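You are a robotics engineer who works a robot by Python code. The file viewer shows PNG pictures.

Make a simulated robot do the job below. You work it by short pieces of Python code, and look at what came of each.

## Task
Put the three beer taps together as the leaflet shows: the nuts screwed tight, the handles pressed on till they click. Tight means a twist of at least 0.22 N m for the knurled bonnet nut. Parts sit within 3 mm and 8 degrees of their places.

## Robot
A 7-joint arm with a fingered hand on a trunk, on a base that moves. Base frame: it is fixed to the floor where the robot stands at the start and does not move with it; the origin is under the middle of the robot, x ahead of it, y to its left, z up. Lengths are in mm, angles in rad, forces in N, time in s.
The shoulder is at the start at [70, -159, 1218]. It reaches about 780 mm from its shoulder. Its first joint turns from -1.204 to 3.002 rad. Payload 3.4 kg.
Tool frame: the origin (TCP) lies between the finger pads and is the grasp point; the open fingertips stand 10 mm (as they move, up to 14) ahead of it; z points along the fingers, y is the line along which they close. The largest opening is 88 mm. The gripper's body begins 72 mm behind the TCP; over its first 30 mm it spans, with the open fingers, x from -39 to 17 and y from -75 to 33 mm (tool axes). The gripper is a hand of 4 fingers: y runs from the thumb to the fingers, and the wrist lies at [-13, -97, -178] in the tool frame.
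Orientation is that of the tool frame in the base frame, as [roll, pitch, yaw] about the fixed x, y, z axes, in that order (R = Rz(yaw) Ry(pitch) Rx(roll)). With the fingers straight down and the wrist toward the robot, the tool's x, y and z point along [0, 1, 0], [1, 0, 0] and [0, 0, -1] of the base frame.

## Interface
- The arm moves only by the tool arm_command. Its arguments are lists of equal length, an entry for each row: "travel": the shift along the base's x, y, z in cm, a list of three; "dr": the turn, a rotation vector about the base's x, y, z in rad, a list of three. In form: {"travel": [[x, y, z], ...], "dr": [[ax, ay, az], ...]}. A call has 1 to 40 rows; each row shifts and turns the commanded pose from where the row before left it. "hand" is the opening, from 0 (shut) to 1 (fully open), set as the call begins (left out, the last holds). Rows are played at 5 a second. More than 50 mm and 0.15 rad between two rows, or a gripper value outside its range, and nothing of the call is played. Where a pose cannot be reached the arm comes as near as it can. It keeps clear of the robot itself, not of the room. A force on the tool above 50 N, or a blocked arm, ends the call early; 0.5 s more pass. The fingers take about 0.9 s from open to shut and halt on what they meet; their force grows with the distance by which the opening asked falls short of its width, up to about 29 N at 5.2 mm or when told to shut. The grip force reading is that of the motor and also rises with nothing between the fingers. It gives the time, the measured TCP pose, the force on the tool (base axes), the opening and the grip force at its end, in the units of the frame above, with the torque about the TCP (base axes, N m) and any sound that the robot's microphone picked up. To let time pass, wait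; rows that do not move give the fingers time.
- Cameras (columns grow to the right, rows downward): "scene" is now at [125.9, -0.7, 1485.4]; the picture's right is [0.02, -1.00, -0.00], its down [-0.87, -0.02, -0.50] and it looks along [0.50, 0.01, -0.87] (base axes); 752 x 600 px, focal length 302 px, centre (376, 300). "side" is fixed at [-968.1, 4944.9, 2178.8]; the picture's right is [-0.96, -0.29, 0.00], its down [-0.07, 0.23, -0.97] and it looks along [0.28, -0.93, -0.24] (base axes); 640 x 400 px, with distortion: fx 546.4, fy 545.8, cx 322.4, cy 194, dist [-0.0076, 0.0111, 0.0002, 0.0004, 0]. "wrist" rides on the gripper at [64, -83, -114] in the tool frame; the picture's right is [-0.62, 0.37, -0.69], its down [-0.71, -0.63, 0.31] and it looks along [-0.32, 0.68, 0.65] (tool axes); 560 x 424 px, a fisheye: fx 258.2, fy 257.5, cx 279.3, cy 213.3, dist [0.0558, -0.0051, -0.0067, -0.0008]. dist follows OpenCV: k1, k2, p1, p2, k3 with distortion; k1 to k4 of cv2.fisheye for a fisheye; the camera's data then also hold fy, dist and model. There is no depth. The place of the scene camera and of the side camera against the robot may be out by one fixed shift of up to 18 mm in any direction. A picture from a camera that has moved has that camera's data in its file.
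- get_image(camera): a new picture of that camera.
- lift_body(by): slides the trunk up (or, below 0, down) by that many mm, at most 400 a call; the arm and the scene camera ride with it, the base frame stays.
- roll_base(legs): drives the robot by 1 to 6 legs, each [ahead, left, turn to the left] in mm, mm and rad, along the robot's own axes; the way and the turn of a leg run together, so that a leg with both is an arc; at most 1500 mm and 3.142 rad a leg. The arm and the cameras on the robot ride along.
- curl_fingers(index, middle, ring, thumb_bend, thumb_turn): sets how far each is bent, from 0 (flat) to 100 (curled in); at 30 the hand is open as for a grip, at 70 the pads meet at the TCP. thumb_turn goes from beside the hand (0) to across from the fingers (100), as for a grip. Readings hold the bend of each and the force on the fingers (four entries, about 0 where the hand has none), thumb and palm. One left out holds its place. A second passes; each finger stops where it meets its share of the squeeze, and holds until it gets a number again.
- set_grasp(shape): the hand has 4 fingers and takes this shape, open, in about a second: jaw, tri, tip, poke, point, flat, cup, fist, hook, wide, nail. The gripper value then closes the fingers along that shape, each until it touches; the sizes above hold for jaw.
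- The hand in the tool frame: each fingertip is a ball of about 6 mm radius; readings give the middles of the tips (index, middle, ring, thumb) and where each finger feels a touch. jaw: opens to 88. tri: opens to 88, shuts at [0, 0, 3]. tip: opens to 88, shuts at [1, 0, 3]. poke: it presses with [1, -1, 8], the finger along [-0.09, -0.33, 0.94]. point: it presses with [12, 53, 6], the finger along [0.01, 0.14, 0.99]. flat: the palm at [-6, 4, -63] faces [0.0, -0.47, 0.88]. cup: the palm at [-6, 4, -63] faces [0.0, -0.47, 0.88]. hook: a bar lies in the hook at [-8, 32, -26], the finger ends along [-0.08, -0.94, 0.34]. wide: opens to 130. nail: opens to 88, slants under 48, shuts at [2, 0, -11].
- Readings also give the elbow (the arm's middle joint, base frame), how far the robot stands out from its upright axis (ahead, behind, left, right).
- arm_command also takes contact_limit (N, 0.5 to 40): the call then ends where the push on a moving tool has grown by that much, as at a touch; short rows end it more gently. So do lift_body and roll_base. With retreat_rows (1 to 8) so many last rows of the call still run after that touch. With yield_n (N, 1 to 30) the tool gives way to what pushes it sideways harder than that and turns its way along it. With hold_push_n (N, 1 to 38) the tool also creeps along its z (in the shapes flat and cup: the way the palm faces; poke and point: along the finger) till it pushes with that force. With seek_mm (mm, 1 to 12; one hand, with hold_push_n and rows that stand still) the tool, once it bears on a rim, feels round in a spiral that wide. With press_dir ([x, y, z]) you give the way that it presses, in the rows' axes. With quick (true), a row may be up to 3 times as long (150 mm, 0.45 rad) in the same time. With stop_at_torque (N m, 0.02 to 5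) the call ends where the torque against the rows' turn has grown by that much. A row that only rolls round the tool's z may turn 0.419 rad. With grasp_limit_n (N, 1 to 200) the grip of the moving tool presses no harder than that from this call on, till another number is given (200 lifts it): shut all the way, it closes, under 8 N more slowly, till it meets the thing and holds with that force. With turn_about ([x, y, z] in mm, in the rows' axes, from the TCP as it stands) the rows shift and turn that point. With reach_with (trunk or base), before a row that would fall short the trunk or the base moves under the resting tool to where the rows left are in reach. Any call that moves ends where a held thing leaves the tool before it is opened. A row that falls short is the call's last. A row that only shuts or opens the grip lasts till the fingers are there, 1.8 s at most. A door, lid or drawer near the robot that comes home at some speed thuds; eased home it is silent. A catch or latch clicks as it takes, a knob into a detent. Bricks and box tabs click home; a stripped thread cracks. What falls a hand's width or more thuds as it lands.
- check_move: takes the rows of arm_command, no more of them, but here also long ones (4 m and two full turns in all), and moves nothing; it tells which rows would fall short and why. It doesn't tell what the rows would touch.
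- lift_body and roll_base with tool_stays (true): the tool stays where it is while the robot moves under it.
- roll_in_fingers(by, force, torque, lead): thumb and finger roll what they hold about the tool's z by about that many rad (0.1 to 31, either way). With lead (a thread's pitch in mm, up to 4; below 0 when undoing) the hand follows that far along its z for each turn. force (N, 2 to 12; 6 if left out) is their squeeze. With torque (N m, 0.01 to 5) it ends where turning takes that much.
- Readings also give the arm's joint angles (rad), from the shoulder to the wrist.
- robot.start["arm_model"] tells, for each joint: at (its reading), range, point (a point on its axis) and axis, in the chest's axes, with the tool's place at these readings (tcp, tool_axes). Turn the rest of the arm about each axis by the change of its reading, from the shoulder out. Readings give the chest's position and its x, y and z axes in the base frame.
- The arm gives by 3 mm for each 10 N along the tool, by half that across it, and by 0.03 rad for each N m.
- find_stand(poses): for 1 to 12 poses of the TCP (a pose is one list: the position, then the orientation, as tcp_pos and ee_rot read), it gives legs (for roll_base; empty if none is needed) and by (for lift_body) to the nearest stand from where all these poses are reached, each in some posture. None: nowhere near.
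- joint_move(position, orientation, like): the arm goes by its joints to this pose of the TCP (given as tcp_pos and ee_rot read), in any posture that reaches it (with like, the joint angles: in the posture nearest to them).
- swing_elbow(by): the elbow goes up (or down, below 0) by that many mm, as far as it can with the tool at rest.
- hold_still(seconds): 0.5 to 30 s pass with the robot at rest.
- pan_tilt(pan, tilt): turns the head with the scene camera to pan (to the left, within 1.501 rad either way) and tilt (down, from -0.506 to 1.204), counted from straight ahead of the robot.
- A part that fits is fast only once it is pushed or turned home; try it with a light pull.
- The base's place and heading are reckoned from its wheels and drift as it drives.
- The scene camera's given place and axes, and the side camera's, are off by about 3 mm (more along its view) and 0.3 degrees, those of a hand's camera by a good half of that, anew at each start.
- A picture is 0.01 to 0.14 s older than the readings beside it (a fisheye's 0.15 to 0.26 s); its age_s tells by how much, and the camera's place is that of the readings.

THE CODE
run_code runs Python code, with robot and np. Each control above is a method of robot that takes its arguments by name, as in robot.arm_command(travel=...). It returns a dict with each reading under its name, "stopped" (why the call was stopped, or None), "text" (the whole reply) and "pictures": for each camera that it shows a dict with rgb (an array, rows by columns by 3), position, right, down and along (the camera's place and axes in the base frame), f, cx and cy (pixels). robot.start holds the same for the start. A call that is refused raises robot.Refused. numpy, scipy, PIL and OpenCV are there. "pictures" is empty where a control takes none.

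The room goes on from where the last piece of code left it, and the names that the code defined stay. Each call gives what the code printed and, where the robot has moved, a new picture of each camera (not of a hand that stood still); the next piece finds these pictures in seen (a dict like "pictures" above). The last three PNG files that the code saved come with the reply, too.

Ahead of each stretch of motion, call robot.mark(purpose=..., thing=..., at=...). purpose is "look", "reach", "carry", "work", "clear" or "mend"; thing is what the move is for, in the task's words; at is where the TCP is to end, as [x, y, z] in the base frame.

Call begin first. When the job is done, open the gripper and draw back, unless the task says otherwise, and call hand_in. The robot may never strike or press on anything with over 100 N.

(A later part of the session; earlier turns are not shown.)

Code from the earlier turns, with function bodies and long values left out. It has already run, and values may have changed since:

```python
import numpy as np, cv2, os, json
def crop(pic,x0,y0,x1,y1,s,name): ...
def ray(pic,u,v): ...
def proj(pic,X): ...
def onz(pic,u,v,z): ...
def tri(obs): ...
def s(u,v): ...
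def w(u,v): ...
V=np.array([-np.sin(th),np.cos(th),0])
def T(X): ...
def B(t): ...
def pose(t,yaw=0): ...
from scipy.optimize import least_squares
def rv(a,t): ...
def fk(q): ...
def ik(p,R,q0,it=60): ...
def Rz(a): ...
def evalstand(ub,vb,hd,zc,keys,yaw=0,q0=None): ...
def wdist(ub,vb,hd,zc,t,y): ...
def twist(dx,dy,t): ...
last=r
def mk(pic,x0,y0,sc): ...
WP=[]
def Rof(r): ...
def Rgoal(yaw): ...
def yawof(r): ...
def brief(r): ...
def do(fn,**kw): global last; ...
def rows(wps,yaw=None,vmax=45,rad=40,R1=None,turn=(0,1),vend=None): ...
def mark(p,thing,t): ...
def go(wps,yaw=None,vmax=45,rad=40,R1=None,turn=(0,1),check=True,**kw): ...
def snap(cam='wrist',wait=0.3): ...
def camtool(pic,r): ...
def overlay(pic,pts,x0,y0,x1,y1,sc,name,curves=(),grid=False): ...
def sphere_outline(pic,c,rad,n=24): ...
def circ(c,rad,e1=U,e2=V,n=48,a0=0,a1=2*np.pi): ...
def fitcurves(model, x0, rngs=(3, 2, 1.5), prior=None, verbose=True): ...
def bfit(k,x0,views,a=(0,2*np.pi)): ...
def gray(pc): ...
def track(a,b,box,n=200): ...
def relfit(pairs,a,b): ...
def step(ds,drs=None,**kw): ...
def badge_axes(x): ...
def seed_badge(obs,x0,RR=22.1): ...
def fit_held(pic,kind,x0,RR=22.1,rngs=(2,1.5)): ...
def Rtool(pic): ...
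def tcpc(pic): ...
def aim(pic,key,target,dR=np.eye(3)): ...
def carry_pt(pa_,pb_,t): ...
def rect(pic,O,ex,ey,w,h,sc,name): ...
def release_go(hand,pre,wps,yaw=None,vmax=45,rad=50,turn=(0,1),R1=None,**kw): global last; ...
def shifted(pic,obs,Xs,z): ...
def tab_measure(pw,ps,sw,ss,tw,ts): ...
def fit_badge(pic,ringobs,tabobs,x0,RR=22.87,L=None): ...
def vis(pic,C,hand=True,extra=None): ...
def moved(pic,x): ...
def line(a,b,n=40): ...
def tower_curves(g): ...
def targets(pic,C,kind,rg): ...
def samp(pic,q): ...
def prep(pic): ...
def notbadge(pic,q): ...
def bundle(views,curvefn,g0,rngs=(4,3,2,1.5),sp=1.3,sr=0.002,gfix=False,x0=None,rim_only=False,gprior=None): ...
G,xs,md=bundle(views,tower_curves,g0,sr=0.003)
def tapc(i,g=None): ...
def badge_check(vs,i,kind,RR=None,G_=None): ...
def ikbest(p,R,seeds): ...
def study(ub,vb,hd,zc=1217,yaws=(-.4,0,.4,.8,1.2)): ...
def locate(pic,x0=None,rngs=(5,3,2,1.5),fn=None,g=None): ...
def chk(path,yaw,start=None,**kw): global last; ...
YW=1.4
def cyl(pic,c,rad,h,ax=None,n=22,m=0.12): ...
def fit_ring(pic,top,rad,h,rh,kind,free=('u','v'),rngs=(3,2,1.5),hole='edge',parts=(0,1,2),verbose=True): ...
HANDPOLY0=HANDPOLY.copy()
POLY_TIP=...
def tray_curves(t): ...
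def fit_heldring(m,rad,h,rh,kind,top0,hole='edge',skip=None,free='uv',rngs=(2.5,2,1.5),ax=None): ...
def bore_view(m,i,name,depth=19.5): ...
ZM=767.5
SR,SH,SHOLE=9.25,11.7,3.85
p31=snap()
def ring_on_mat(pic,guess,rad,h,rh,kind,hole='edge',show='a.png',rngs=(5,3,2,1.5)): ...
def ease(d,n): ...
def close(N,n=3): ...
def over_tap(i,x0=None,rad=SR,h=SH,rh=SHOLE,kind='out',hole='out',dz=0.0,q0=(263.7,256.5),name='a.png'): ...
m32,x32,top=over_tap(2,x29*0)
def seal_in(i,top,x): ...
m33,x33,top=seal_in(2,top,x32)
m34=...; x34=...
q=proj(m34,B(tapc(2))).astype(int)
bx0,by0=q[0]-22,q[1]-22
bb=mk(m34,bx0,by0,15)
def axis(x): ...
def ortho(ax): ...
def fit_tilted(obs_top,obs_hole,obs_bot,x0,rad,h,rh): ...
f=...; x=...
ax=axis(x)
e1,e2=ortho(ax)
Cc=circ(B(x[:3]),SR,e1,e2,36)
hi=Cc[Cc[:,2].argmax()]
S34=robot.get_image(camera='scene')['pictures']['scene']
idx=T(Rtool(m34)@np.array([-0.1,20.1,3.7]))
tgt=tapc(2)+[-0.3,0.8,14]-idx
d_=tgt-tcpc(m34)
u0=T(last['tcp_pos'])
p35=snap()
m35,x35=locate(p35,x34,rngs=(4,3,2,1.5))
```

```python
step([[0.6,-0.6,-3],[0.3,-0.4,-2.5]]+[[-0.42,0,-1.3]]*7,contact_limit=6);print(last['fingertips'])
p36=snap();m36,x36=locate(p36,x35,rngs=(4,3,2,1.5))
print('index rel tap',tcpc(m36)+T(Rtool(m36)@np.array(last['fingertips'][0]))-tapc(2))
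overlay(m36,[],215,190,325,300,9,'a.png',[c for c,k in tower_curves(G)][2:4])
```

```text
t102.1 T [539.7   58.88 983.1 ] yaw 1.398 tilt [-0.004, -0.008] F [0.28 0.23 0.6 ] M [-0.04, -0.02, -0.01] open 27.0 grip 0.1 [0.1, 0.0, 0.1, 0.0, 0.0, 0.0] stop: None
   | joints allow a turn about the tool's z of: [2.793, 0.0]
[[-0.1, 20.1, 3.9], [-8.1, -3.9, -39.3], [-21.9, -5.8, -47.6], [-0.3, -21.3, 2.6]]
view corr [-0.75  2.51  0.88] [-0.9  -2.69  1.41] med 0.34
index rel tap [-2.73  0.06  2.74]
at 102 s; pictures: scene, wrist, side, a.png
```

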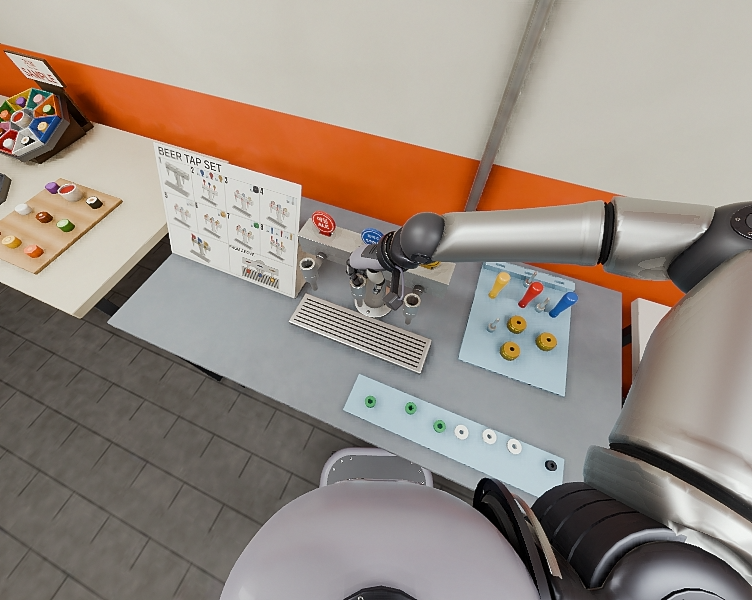

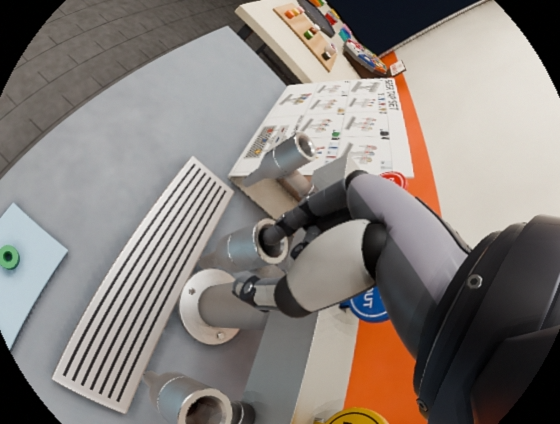

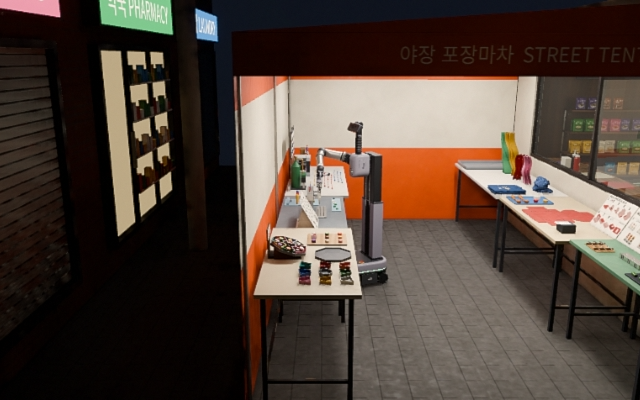

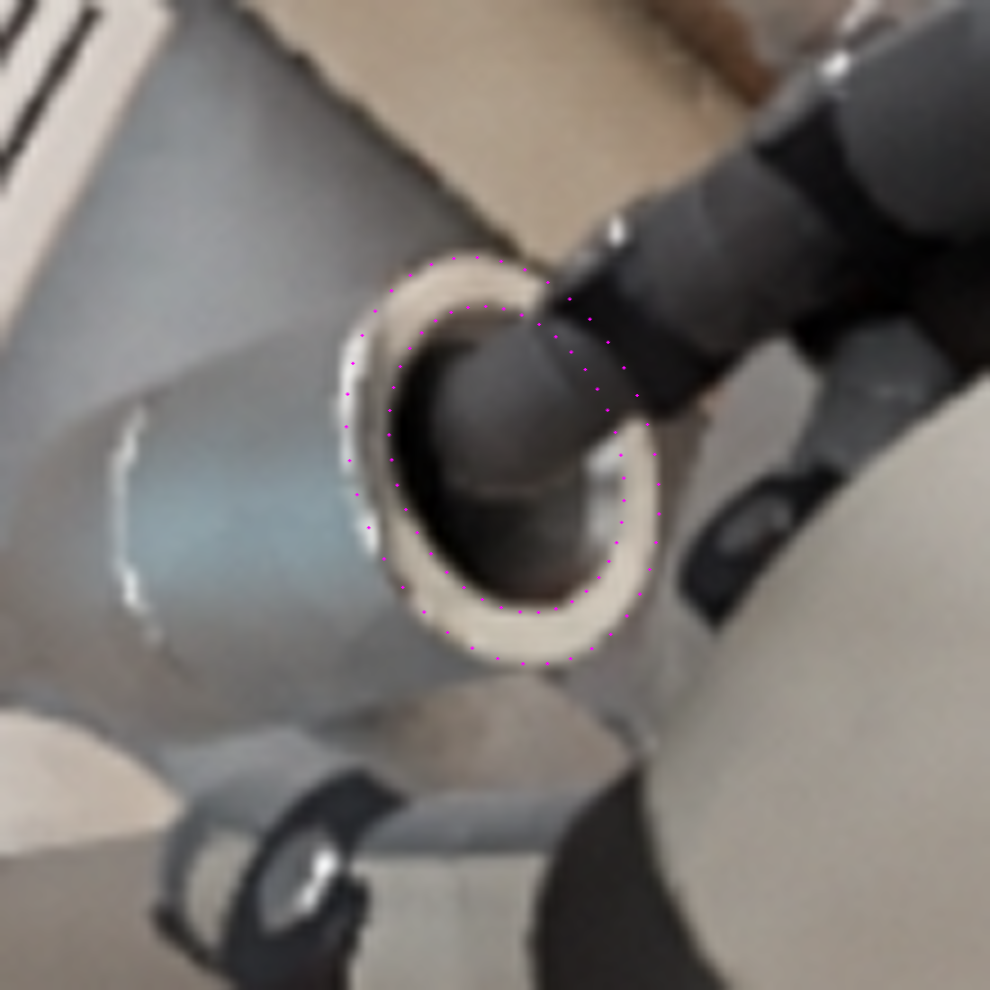

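```python
mark('clear','black seal',(546,65,1040))
u0=T(last['tcp_pos'])
go([u0+[1,0,20],u0+[8,8,60]],YW,vmax=25)
p37=snap();m37,x37=locate(p37,x36,rngs=(4,3,2,1.5))
mm=dict(m37);mm['rgb']=np.mean([snap(wait=0)['rgb'].astype(float) for i in range(4)],0);del WP[-4:]
bore_view(mm,2,'b.png')
```

```text
t103.5 T [ 551.06   66.28 1041.4 ] yaw 1.397 tilt [0.0, 0.003] F [ 0.01  0.73 -0.1 ] M [0.0, -0.02, 0.03] open 27.0 grip 0.0 [0.1, 0.0, 0.0, 0.1, 0.1, 0.0] stop: None
   | joints allow a turn about the tool's z of: [3.316, -2.967]
view corr [ 0.64  0.17 -0.19] [2.96 1.22 0.58] med 0.28
at 104 s; pictures: scene, wrist, side, b.png
```

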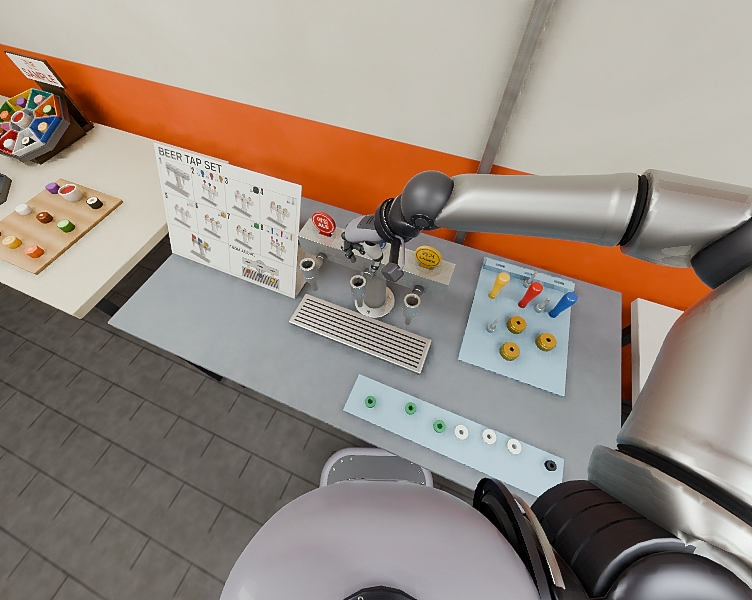

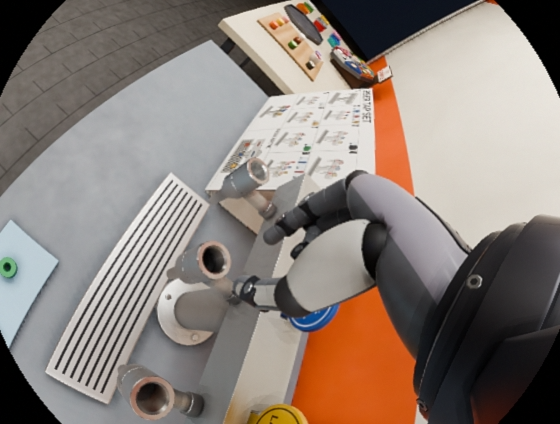

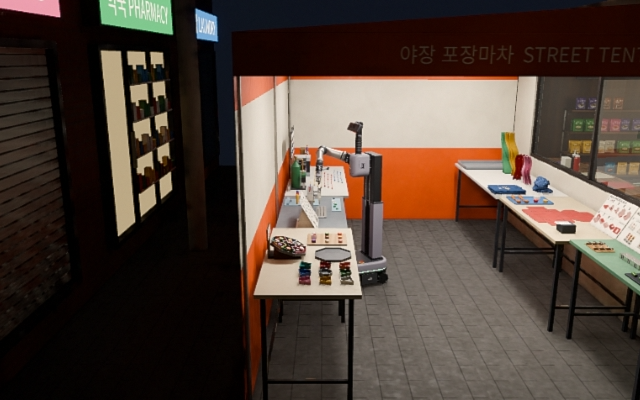

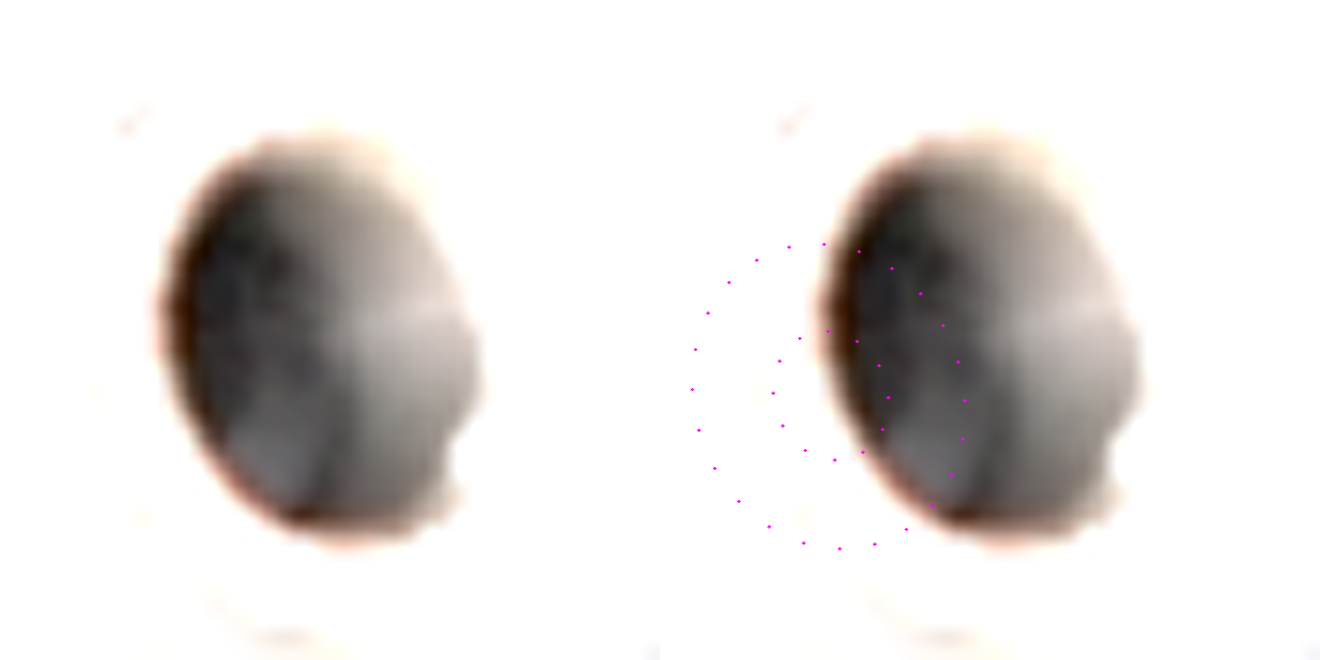

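```python
d,_=fit_ring(p31,T(onz(p31,254,386,ZM+SH)),SR,SH,SHOLE,'out')
k3=np.array([d['u'],d['v'],0])+[1.8,-2.3,0]
mark('reach','black seal',(k3[0],k3[1],781))
go([(520,-80,1020),(480,-270,885),(k3[0],k3[1],830),(k3[0],k3[1],803)],YW,rad=60,hand=0.38)
p38=snap();prep(p38)
rel=ring_on_mat(p38,(d['u'],d['v']),SR,SH,SHOLE,'out',hole='out')
```

```text
{'u': 392.74, 'v': -402.64, 'z': 779.2, 'r': 9.25, 'h': 11.7, 'rh': 3.85}
t107.1 T [ 393.43 -404.5   804.8 ] yaw 1.406 tilt [0.004, 0.003] F [-0.09  1.07 -0.4 ] M [0.0, 0.0, -0.02] open 30.9 grip 0.0 [0.1, 0.0, 0.1, 0.0, 0.1, 0.0] stop: None
   | joints allow a turn about the tool's z of: [0.873, -2.967]
top [ 391.95 -403.15  779.2 ] rel pinch [  0.93  -0.69 -23.07]
at 107 s; pictures: scene, wrist, side, a.png
```

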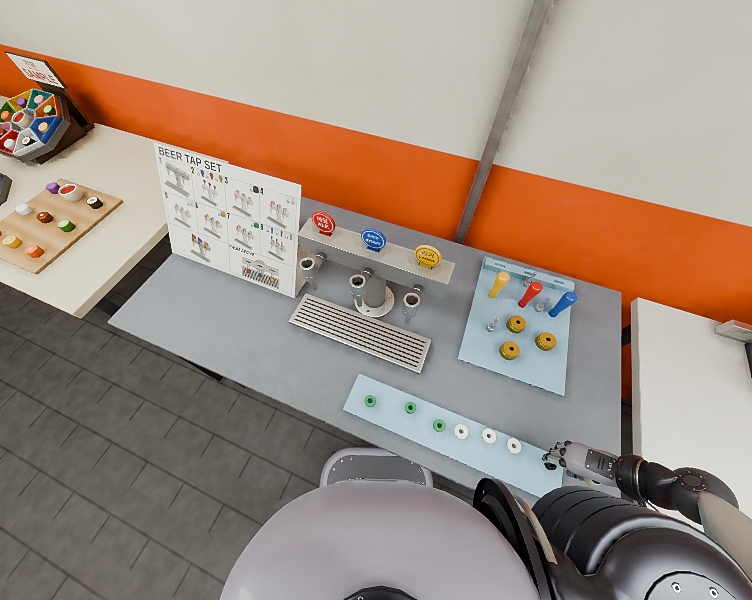

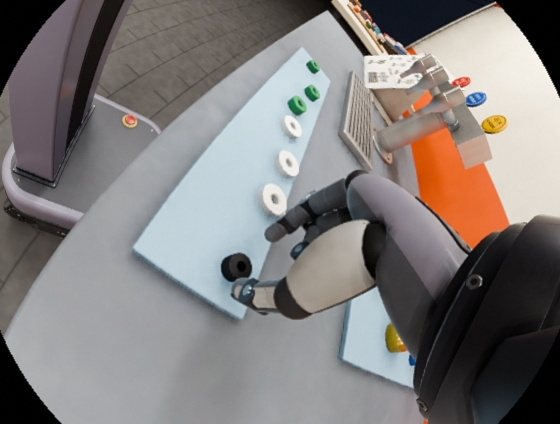

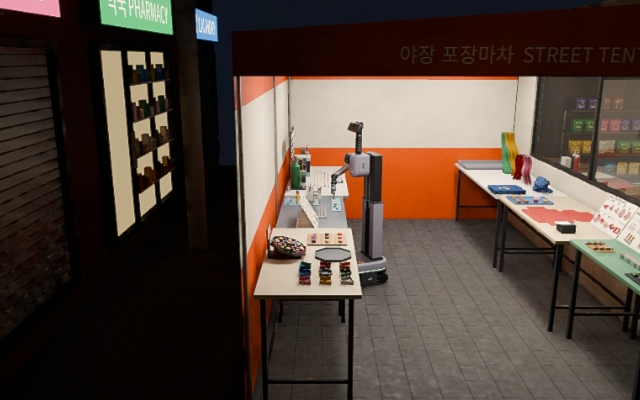

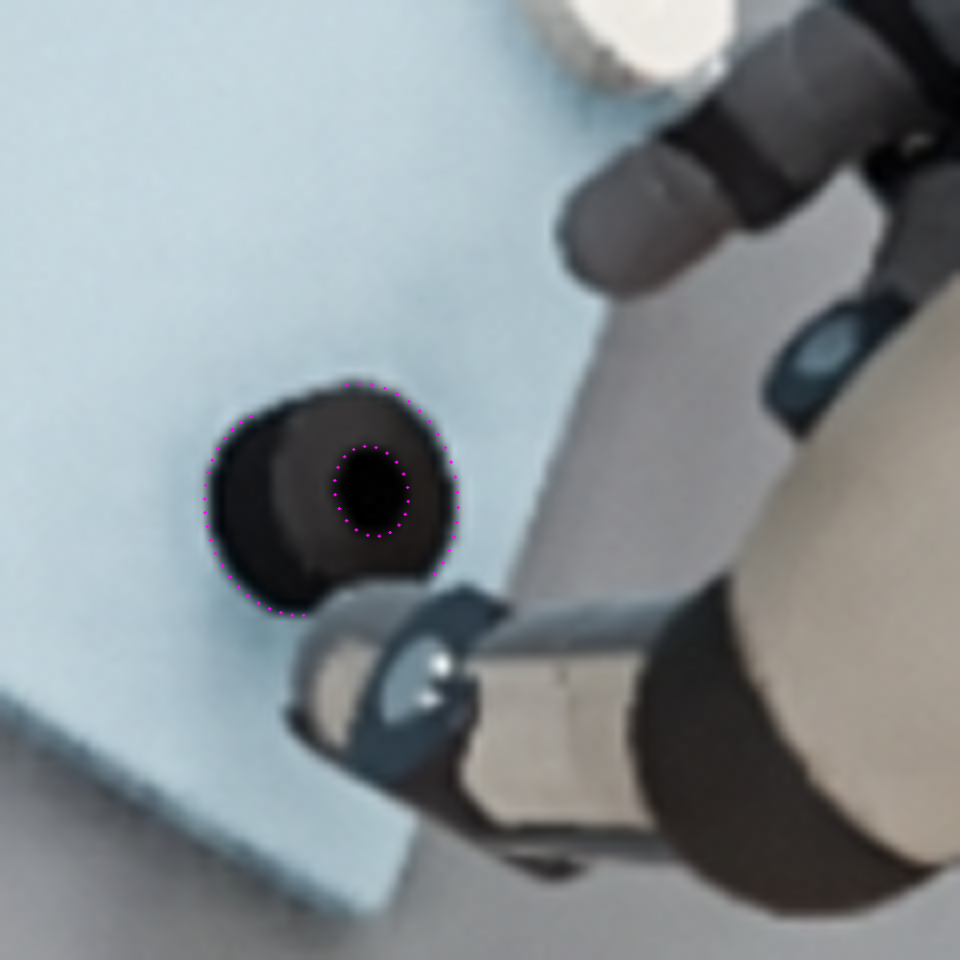

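```python
step(ease(rel+[0,0,0.5],4))
ok=close(5);pg=snap()
assert ok and 13<last['opening']<19
mark('carry','black seal',(545,-36,985))
u0=T(last['tcp_pos'])
go([u0+[0,0,40],(480,-280,880),(525,-110,1010),(546,-36,1025),(546,-36,999)],YW,rad=60)
m39,x39,top=over_tap(3,None,dz=-0.5)
```

```text
t109.1 T [ 393.85 -405.16  782.4 ] yaw 1.406 tilt [0.004, 0.003] F [0.28 0.23 0.4 ] M [-0.01, -0.03, -0.02] open 30.9 grip 0.1 [0.0, 0.0, 0.0, 0.1, 0.0, 0.1] stop: None
   | joints allow a turn about the tool's z of: [6.283, -3.665]
t110.8 T [ 394.1  -405.02  782.6 ] yaw 1.406 tilt [0.004, 0.003] F [ 0.01 -0.32 -0.2 ] M [-0.01, -0.06, 0.0] open 11.1 grip 3.0 [3.5, 0.0, 0.0, 0.0, 3.2, 0.0] stop: None
   | mean force: [0.0, -0.02, -0.21]
   | touch: [[0.4, 9.2, 4.2], -, -, [-1.9, -10.3, 3.1]]
   | joints allow a turn about the tool's z of: [6.283, -3.665]
   tips [[0.9, 12.6, 4.0], [-7.9, -3.7, -44.7], [-21.5, -4.7, -51.9], [0.0, -15.6, 3.0]]
Traceback (most recent call last):
  File "code79", line 4, in <module>
    assert ok and 13<last['opening']<19
           ^^^^^^^^^^^^^^^^^^^^^^^^^^^^
AssertionError
at 111 s; pictures: scene, wrist, side
```

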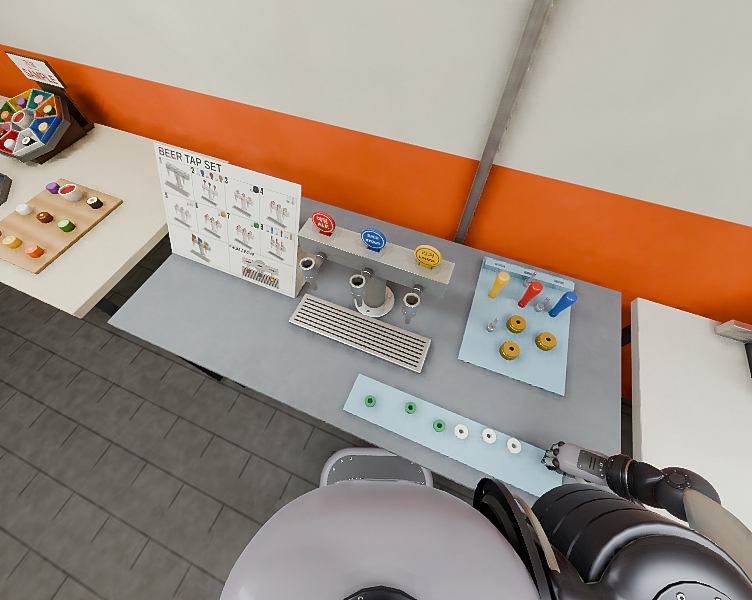

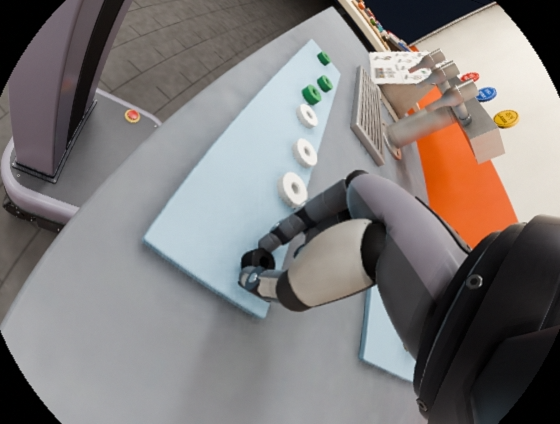

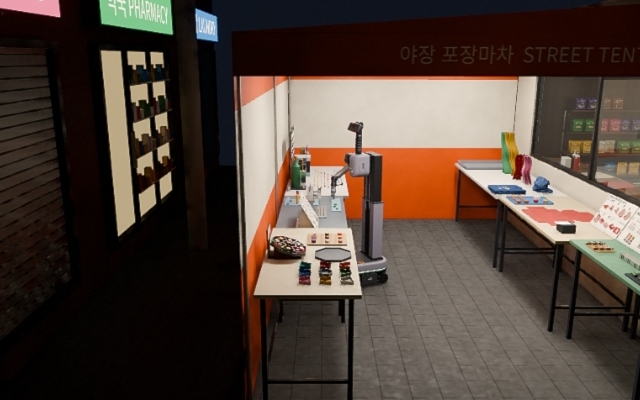

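```python
pg=snap();crop(pg,200,200,320,320,7,'b.png')
mark('carry','black seal',(545,-36,985))
u0=T(last['tcp_pos'])
go([u0+[0,0,40],(480,-280,880),(525,-110,1010),(546,-36,1025),(546,-36,999)],YW,rad=60);print(last['fingertips'])
m39,x39,top=over_tap(3,None,dz=-0.5,q0=(262.5,259))
```

```text
t114.0 T [546.71 -36.54 998.3 ] yaw 1.399 tilt [0.001, -0.003] F [ 0.83 -0.36  0.5 ] M [0.01, -0.04, -0.01] open 11.8 grip 2.9 [3.0, 0.0, 0.0, 0.1, 3.0, 0.0] stop: None
   | touch: [[-1.1, 9.2, 3.7], -, -, [-0.7, -8.9, 3.0]]
   | joints allow a turn about the tool's z of: [2.618, -3.142]
[[0.9, 12.6, 4.0], [-6.8, -2.6, -45.1], [-21.5, -4.7, -51.9], [1.5, -13.8, 3.4]]
view corr [-0.29  0.35  2.17] [-0.1  -1.72 -0.13] med 0.39
top [548.86 -34.26 996.27] pinch [546.18 -32.52 996.77] tap [544.74 -33.17 974.22] delta [ -4.12   1.09 -22.05]
at 114 s; pictures: scene, wrist, side, b.png, a.png
```

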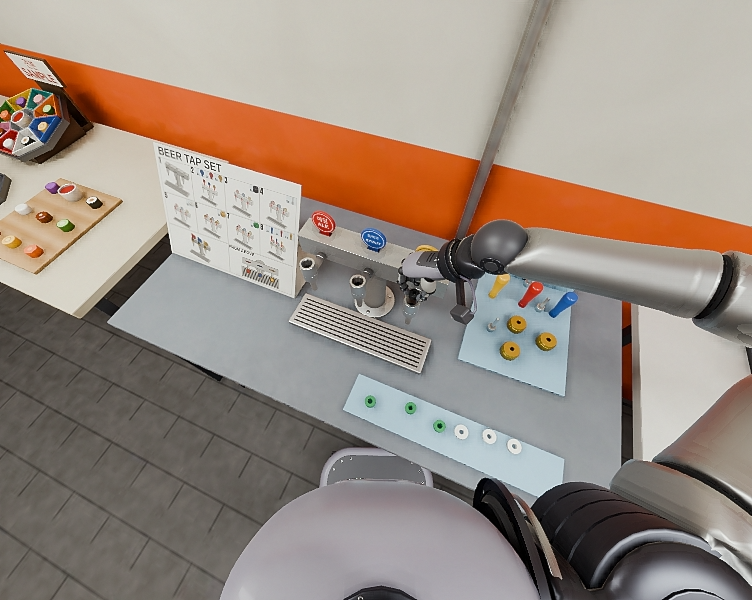

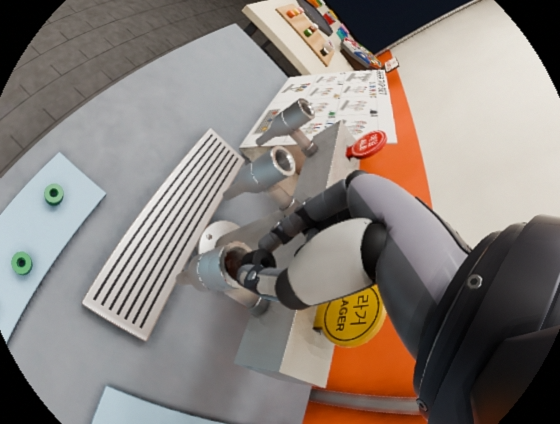

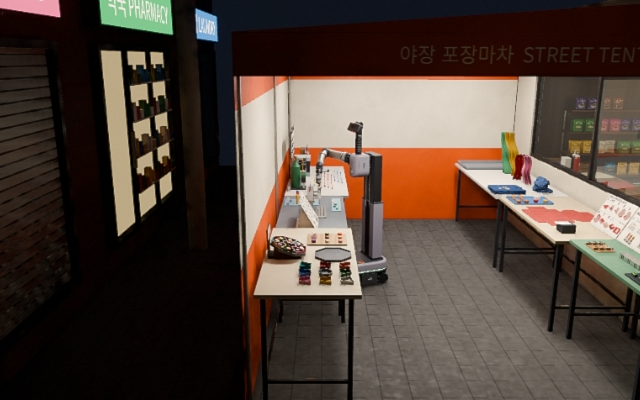

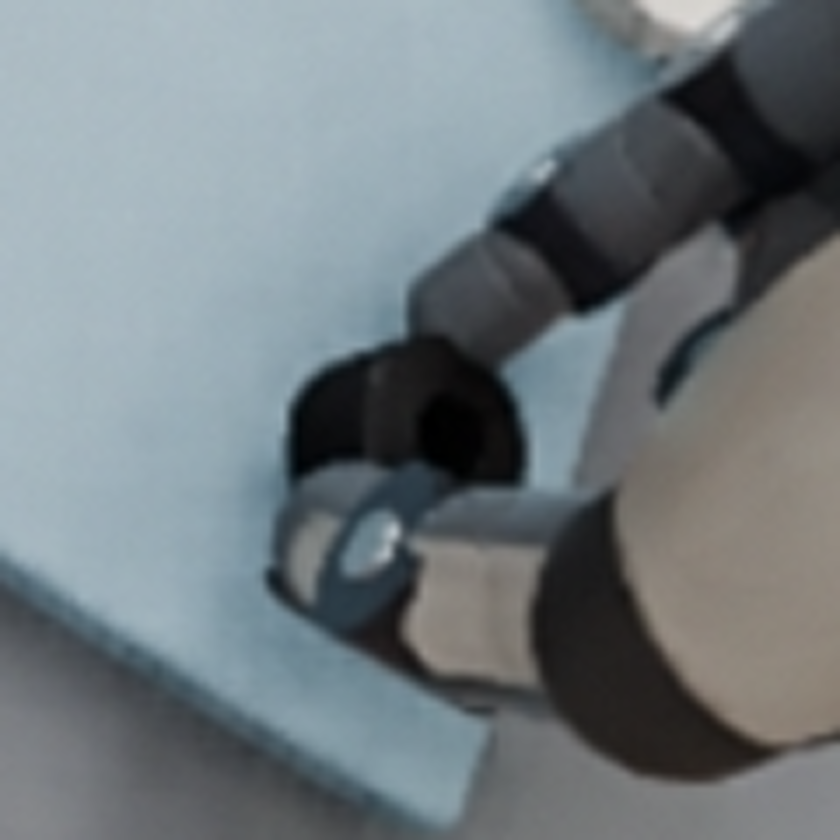

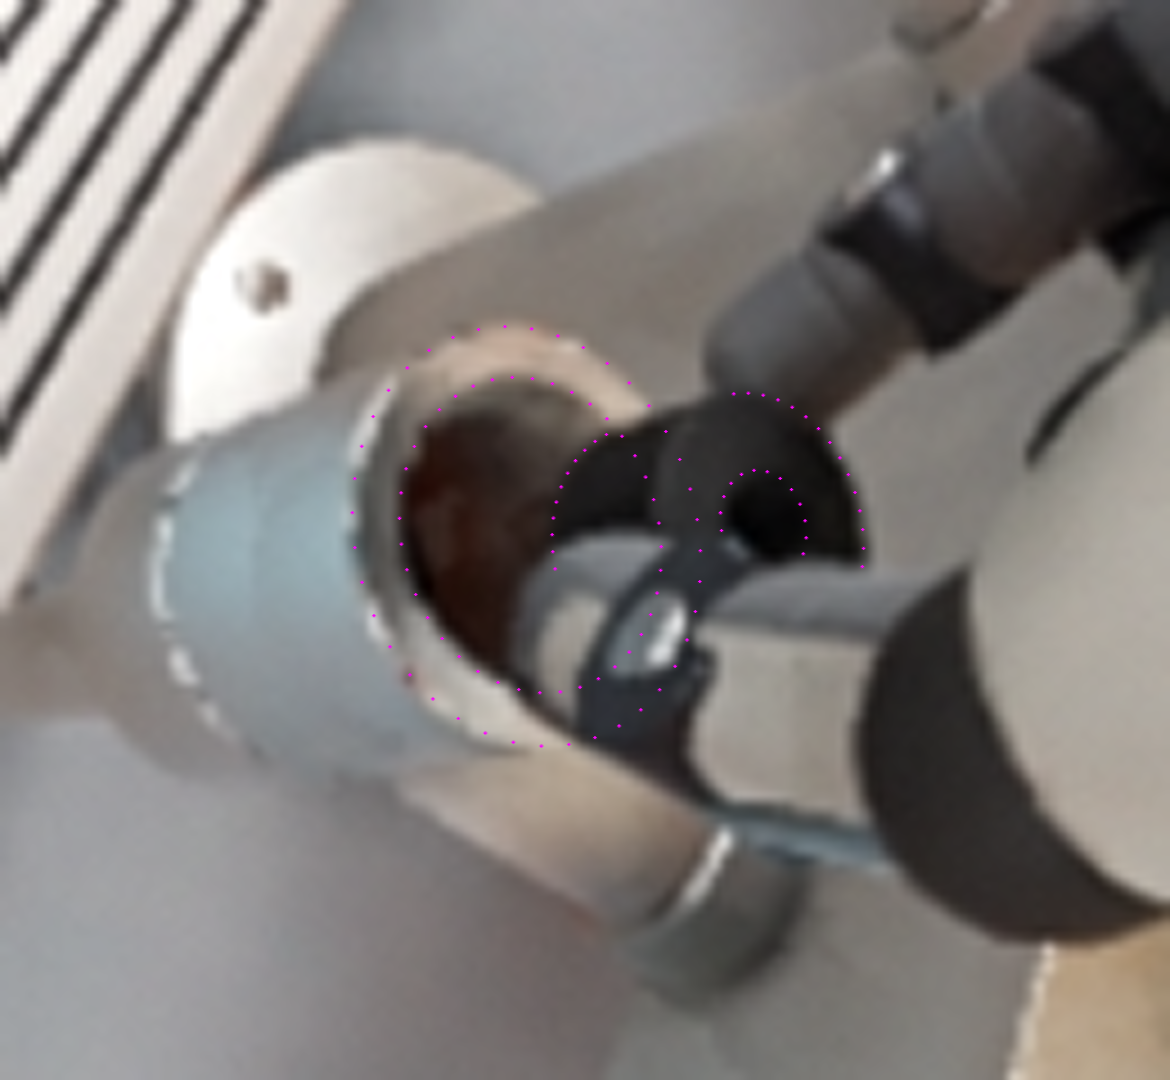

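```python
d_=tapc(3)-top+[0.4,0.2,0]
step([[d_[0]/2,d_[1]/2,-3.3]]*2+[[0,0,-3],[0,0,-2.2],[0,0,-1.3],[0,0,-0.8]],contact_limit=3)
m40,x40,top=over_tap(3,x39,dz=-0.5,q0=(264,262))
```

```text
t116.0 T [543.56 -34.53 985.2 ] yaw 1.399 tilt [0.001, -0.003] F [0.52 0.68 2.1 ] M [0.01, 0.03, 0.01] open 12.8 grip 3.4 [5.3, 0.0, 0.0, 0.0, 3.5, 0.0] stop: stopped in row 6: the force on the tool changed by as much as was asked; the commanded pose now lies on the row's line, as far along as the tool got
   | touch: [[0.7, 10.5, 5.6], -, -, [-1.5, -9.1, 3.1]]
   | joints allow a turn about the tool's z of: [2.618, -3.142]
   | stopped in row 6: the force on the tool changed by as much as was asked; the commanded pose now lies on the row's line, as far along as the tool got
view corr [-0.16  1.48  1.16] [ 0.8  -2.2   0.35] med 0.38
top [545.06 -32.47 982.58] pinch [541.76 -30.65 983.08] tap [544.74 -33.17 974.22] delta [-0.32 -0.7  -8.37]
at 116 s; pictures: scene, wrist, side, a.png
```

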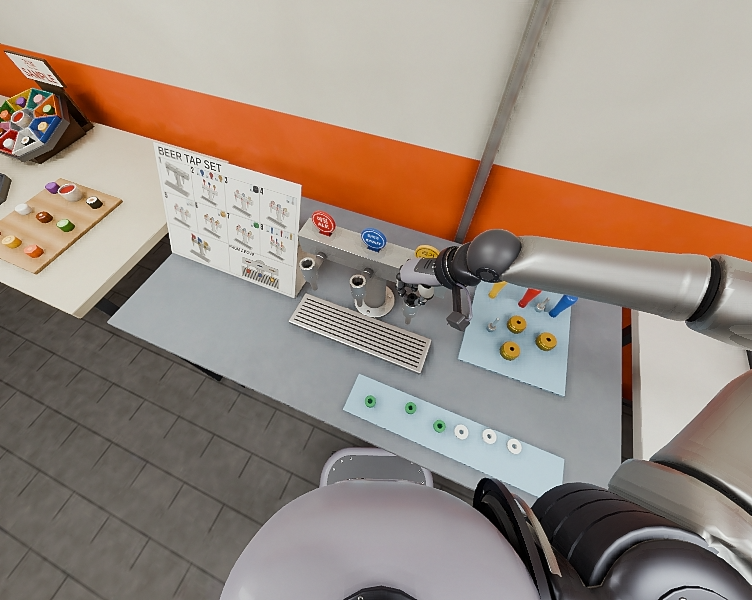

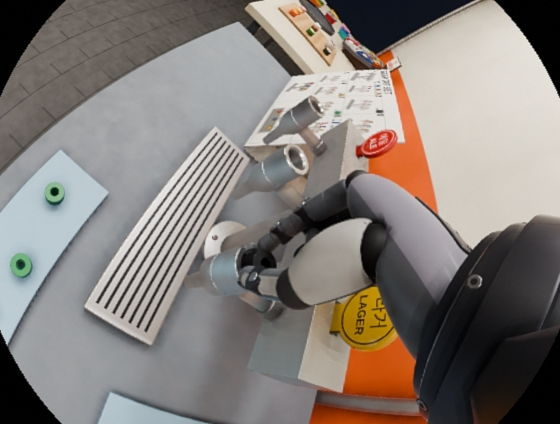

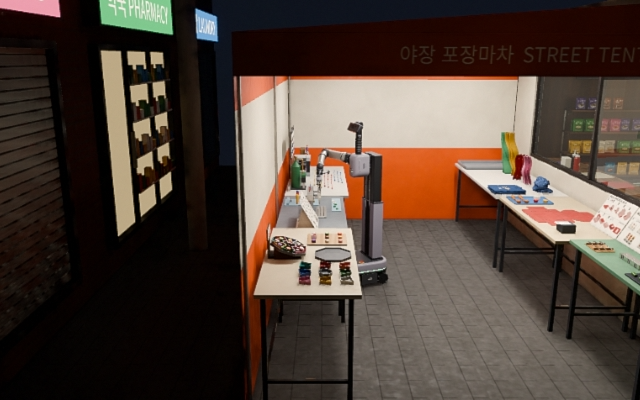

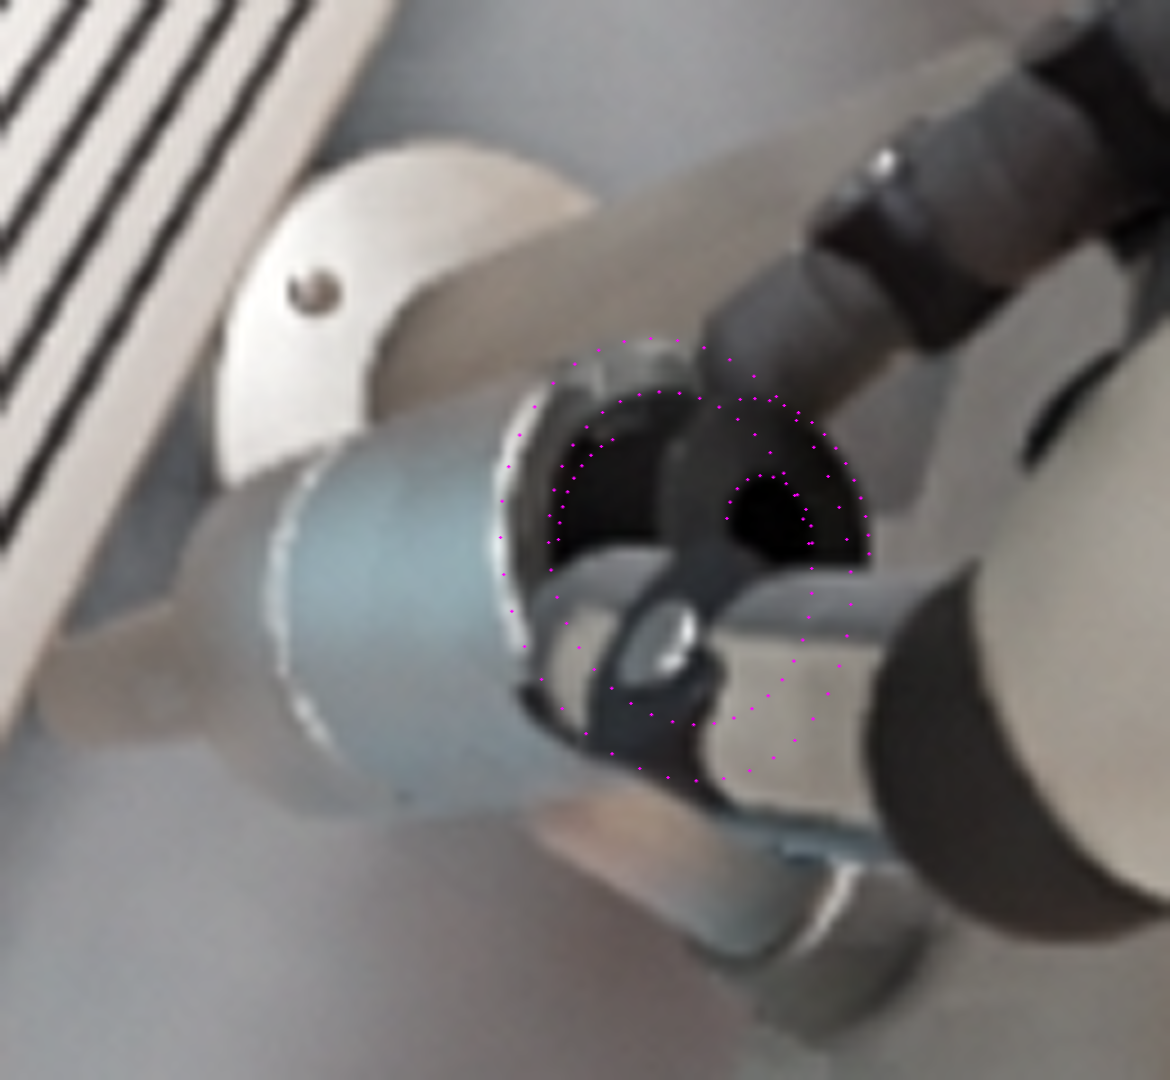

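```python
mark('clear','black seal',(546,-36,1040))
u0=T(last['tcp_pos'])
release_go(0.33,[[0,0,0.5],[0,0,0],[0,0,0]],[u0+[0,0,30],u0+[6,-4,58]],yaw=YW,vmax=25,count=0)
p41=snap();m41,x41=locate(p41,x40,rngs=(4,3,2,1.5))
mm=dict(m41);mm['rgb']=np.mean([snap(wait=0)['rgb'].astype(float) for i in range(4)],0);del WP[-4:]
bore_view(mm,3,'b.png')
```

```text
t118.9 T [ 550.32  -39.42 1042.3 ] yaw 1.399 tilt [0.001, -0.003] F [-0.38  0.12  0.1 ] M [0.01, -0.02, 0.0] open 26.9 grip 0.1 [0.1, 0.0, 0.0, 0.0, 0.1, 0.0] stop: None
   | joints allow a turn about the tool's z of: [3.665, -3.142]
view corr [ 0.28  0.9  -0.31] [ 1.48 -0.79  2.18] med 0.29
at 119 s; pictures: scene, wrist, side, b.png
```

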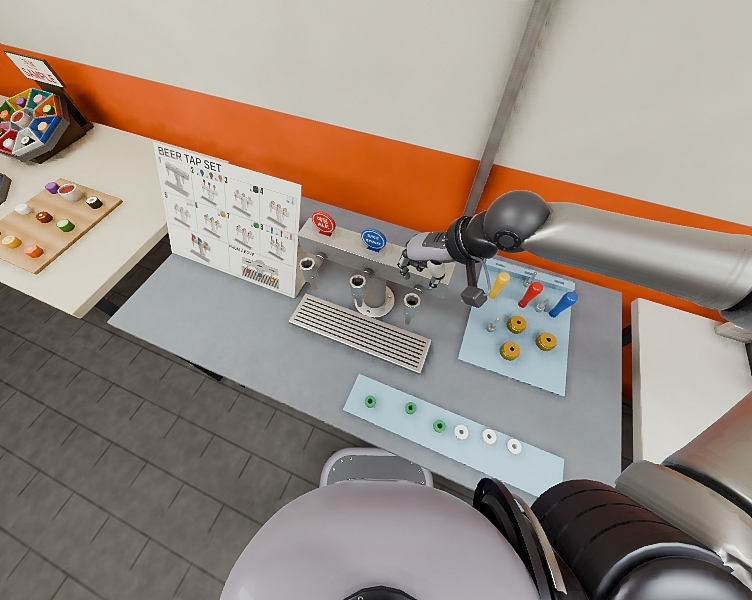

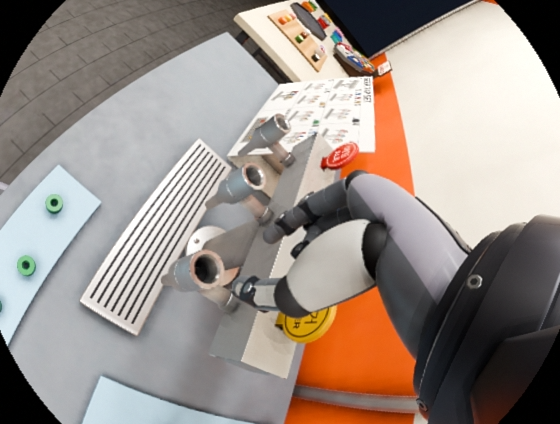

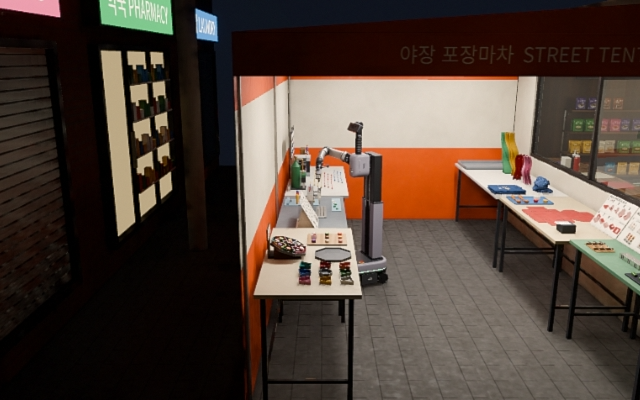

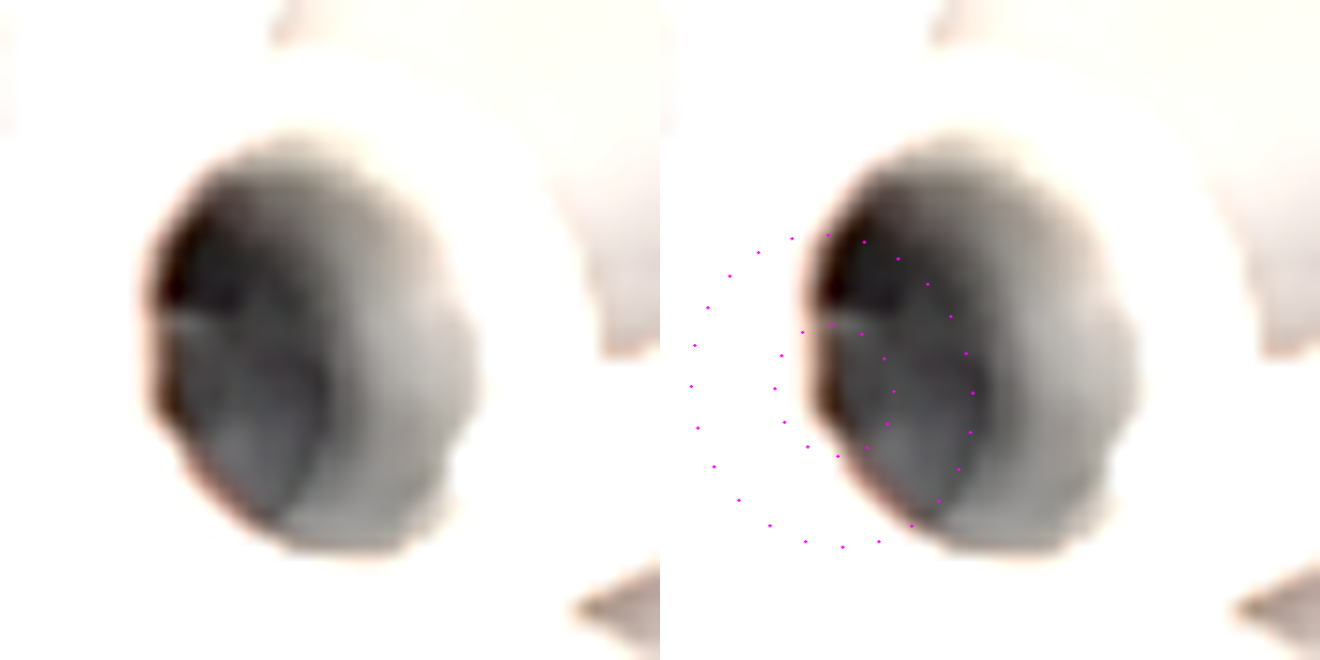

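```python
mark('reach','lever',(660,-232,818))
go([(580,-30,1075),(628,-35,1075)],0.2,rad=30,turn=(0.1,1))
p42=snap();HANDPOLY=HANDPOLY0;m42,x42=locate(p42,None,rngs=(4,3,2,1.5));HANDPOLY=POLY_TIP
mm=dict(m42);mm['rgb']=np.mean([snap(wait=0)['rgb'].astype(float) for i in range(4)],0);del WP[-4:]
bore_view(mm,2,'a.png');bore_view(mm,3,'b.png')
```

```text
t122.5 T [ 626.05  -33.19 1078.4 ] yaw 0.202 tilt [0.0, 0.006] F [ 0.46 -0.87 -0.3 ] M [-0.03, 0.03, 0.0] open 26.9 grip 0.1 [0.0, 0.0, 0.1, 0.1, 0.1, 0.1] stop: None
   | joints allow a turn about the tool's z of: [2.793, -3.84]
view corr [-0.03  1.09 -1.4 ] [-2.34  0.11  3.26] med 0.15
at 122 s; pictures: scene, wrist, side, a.png, b.png
```

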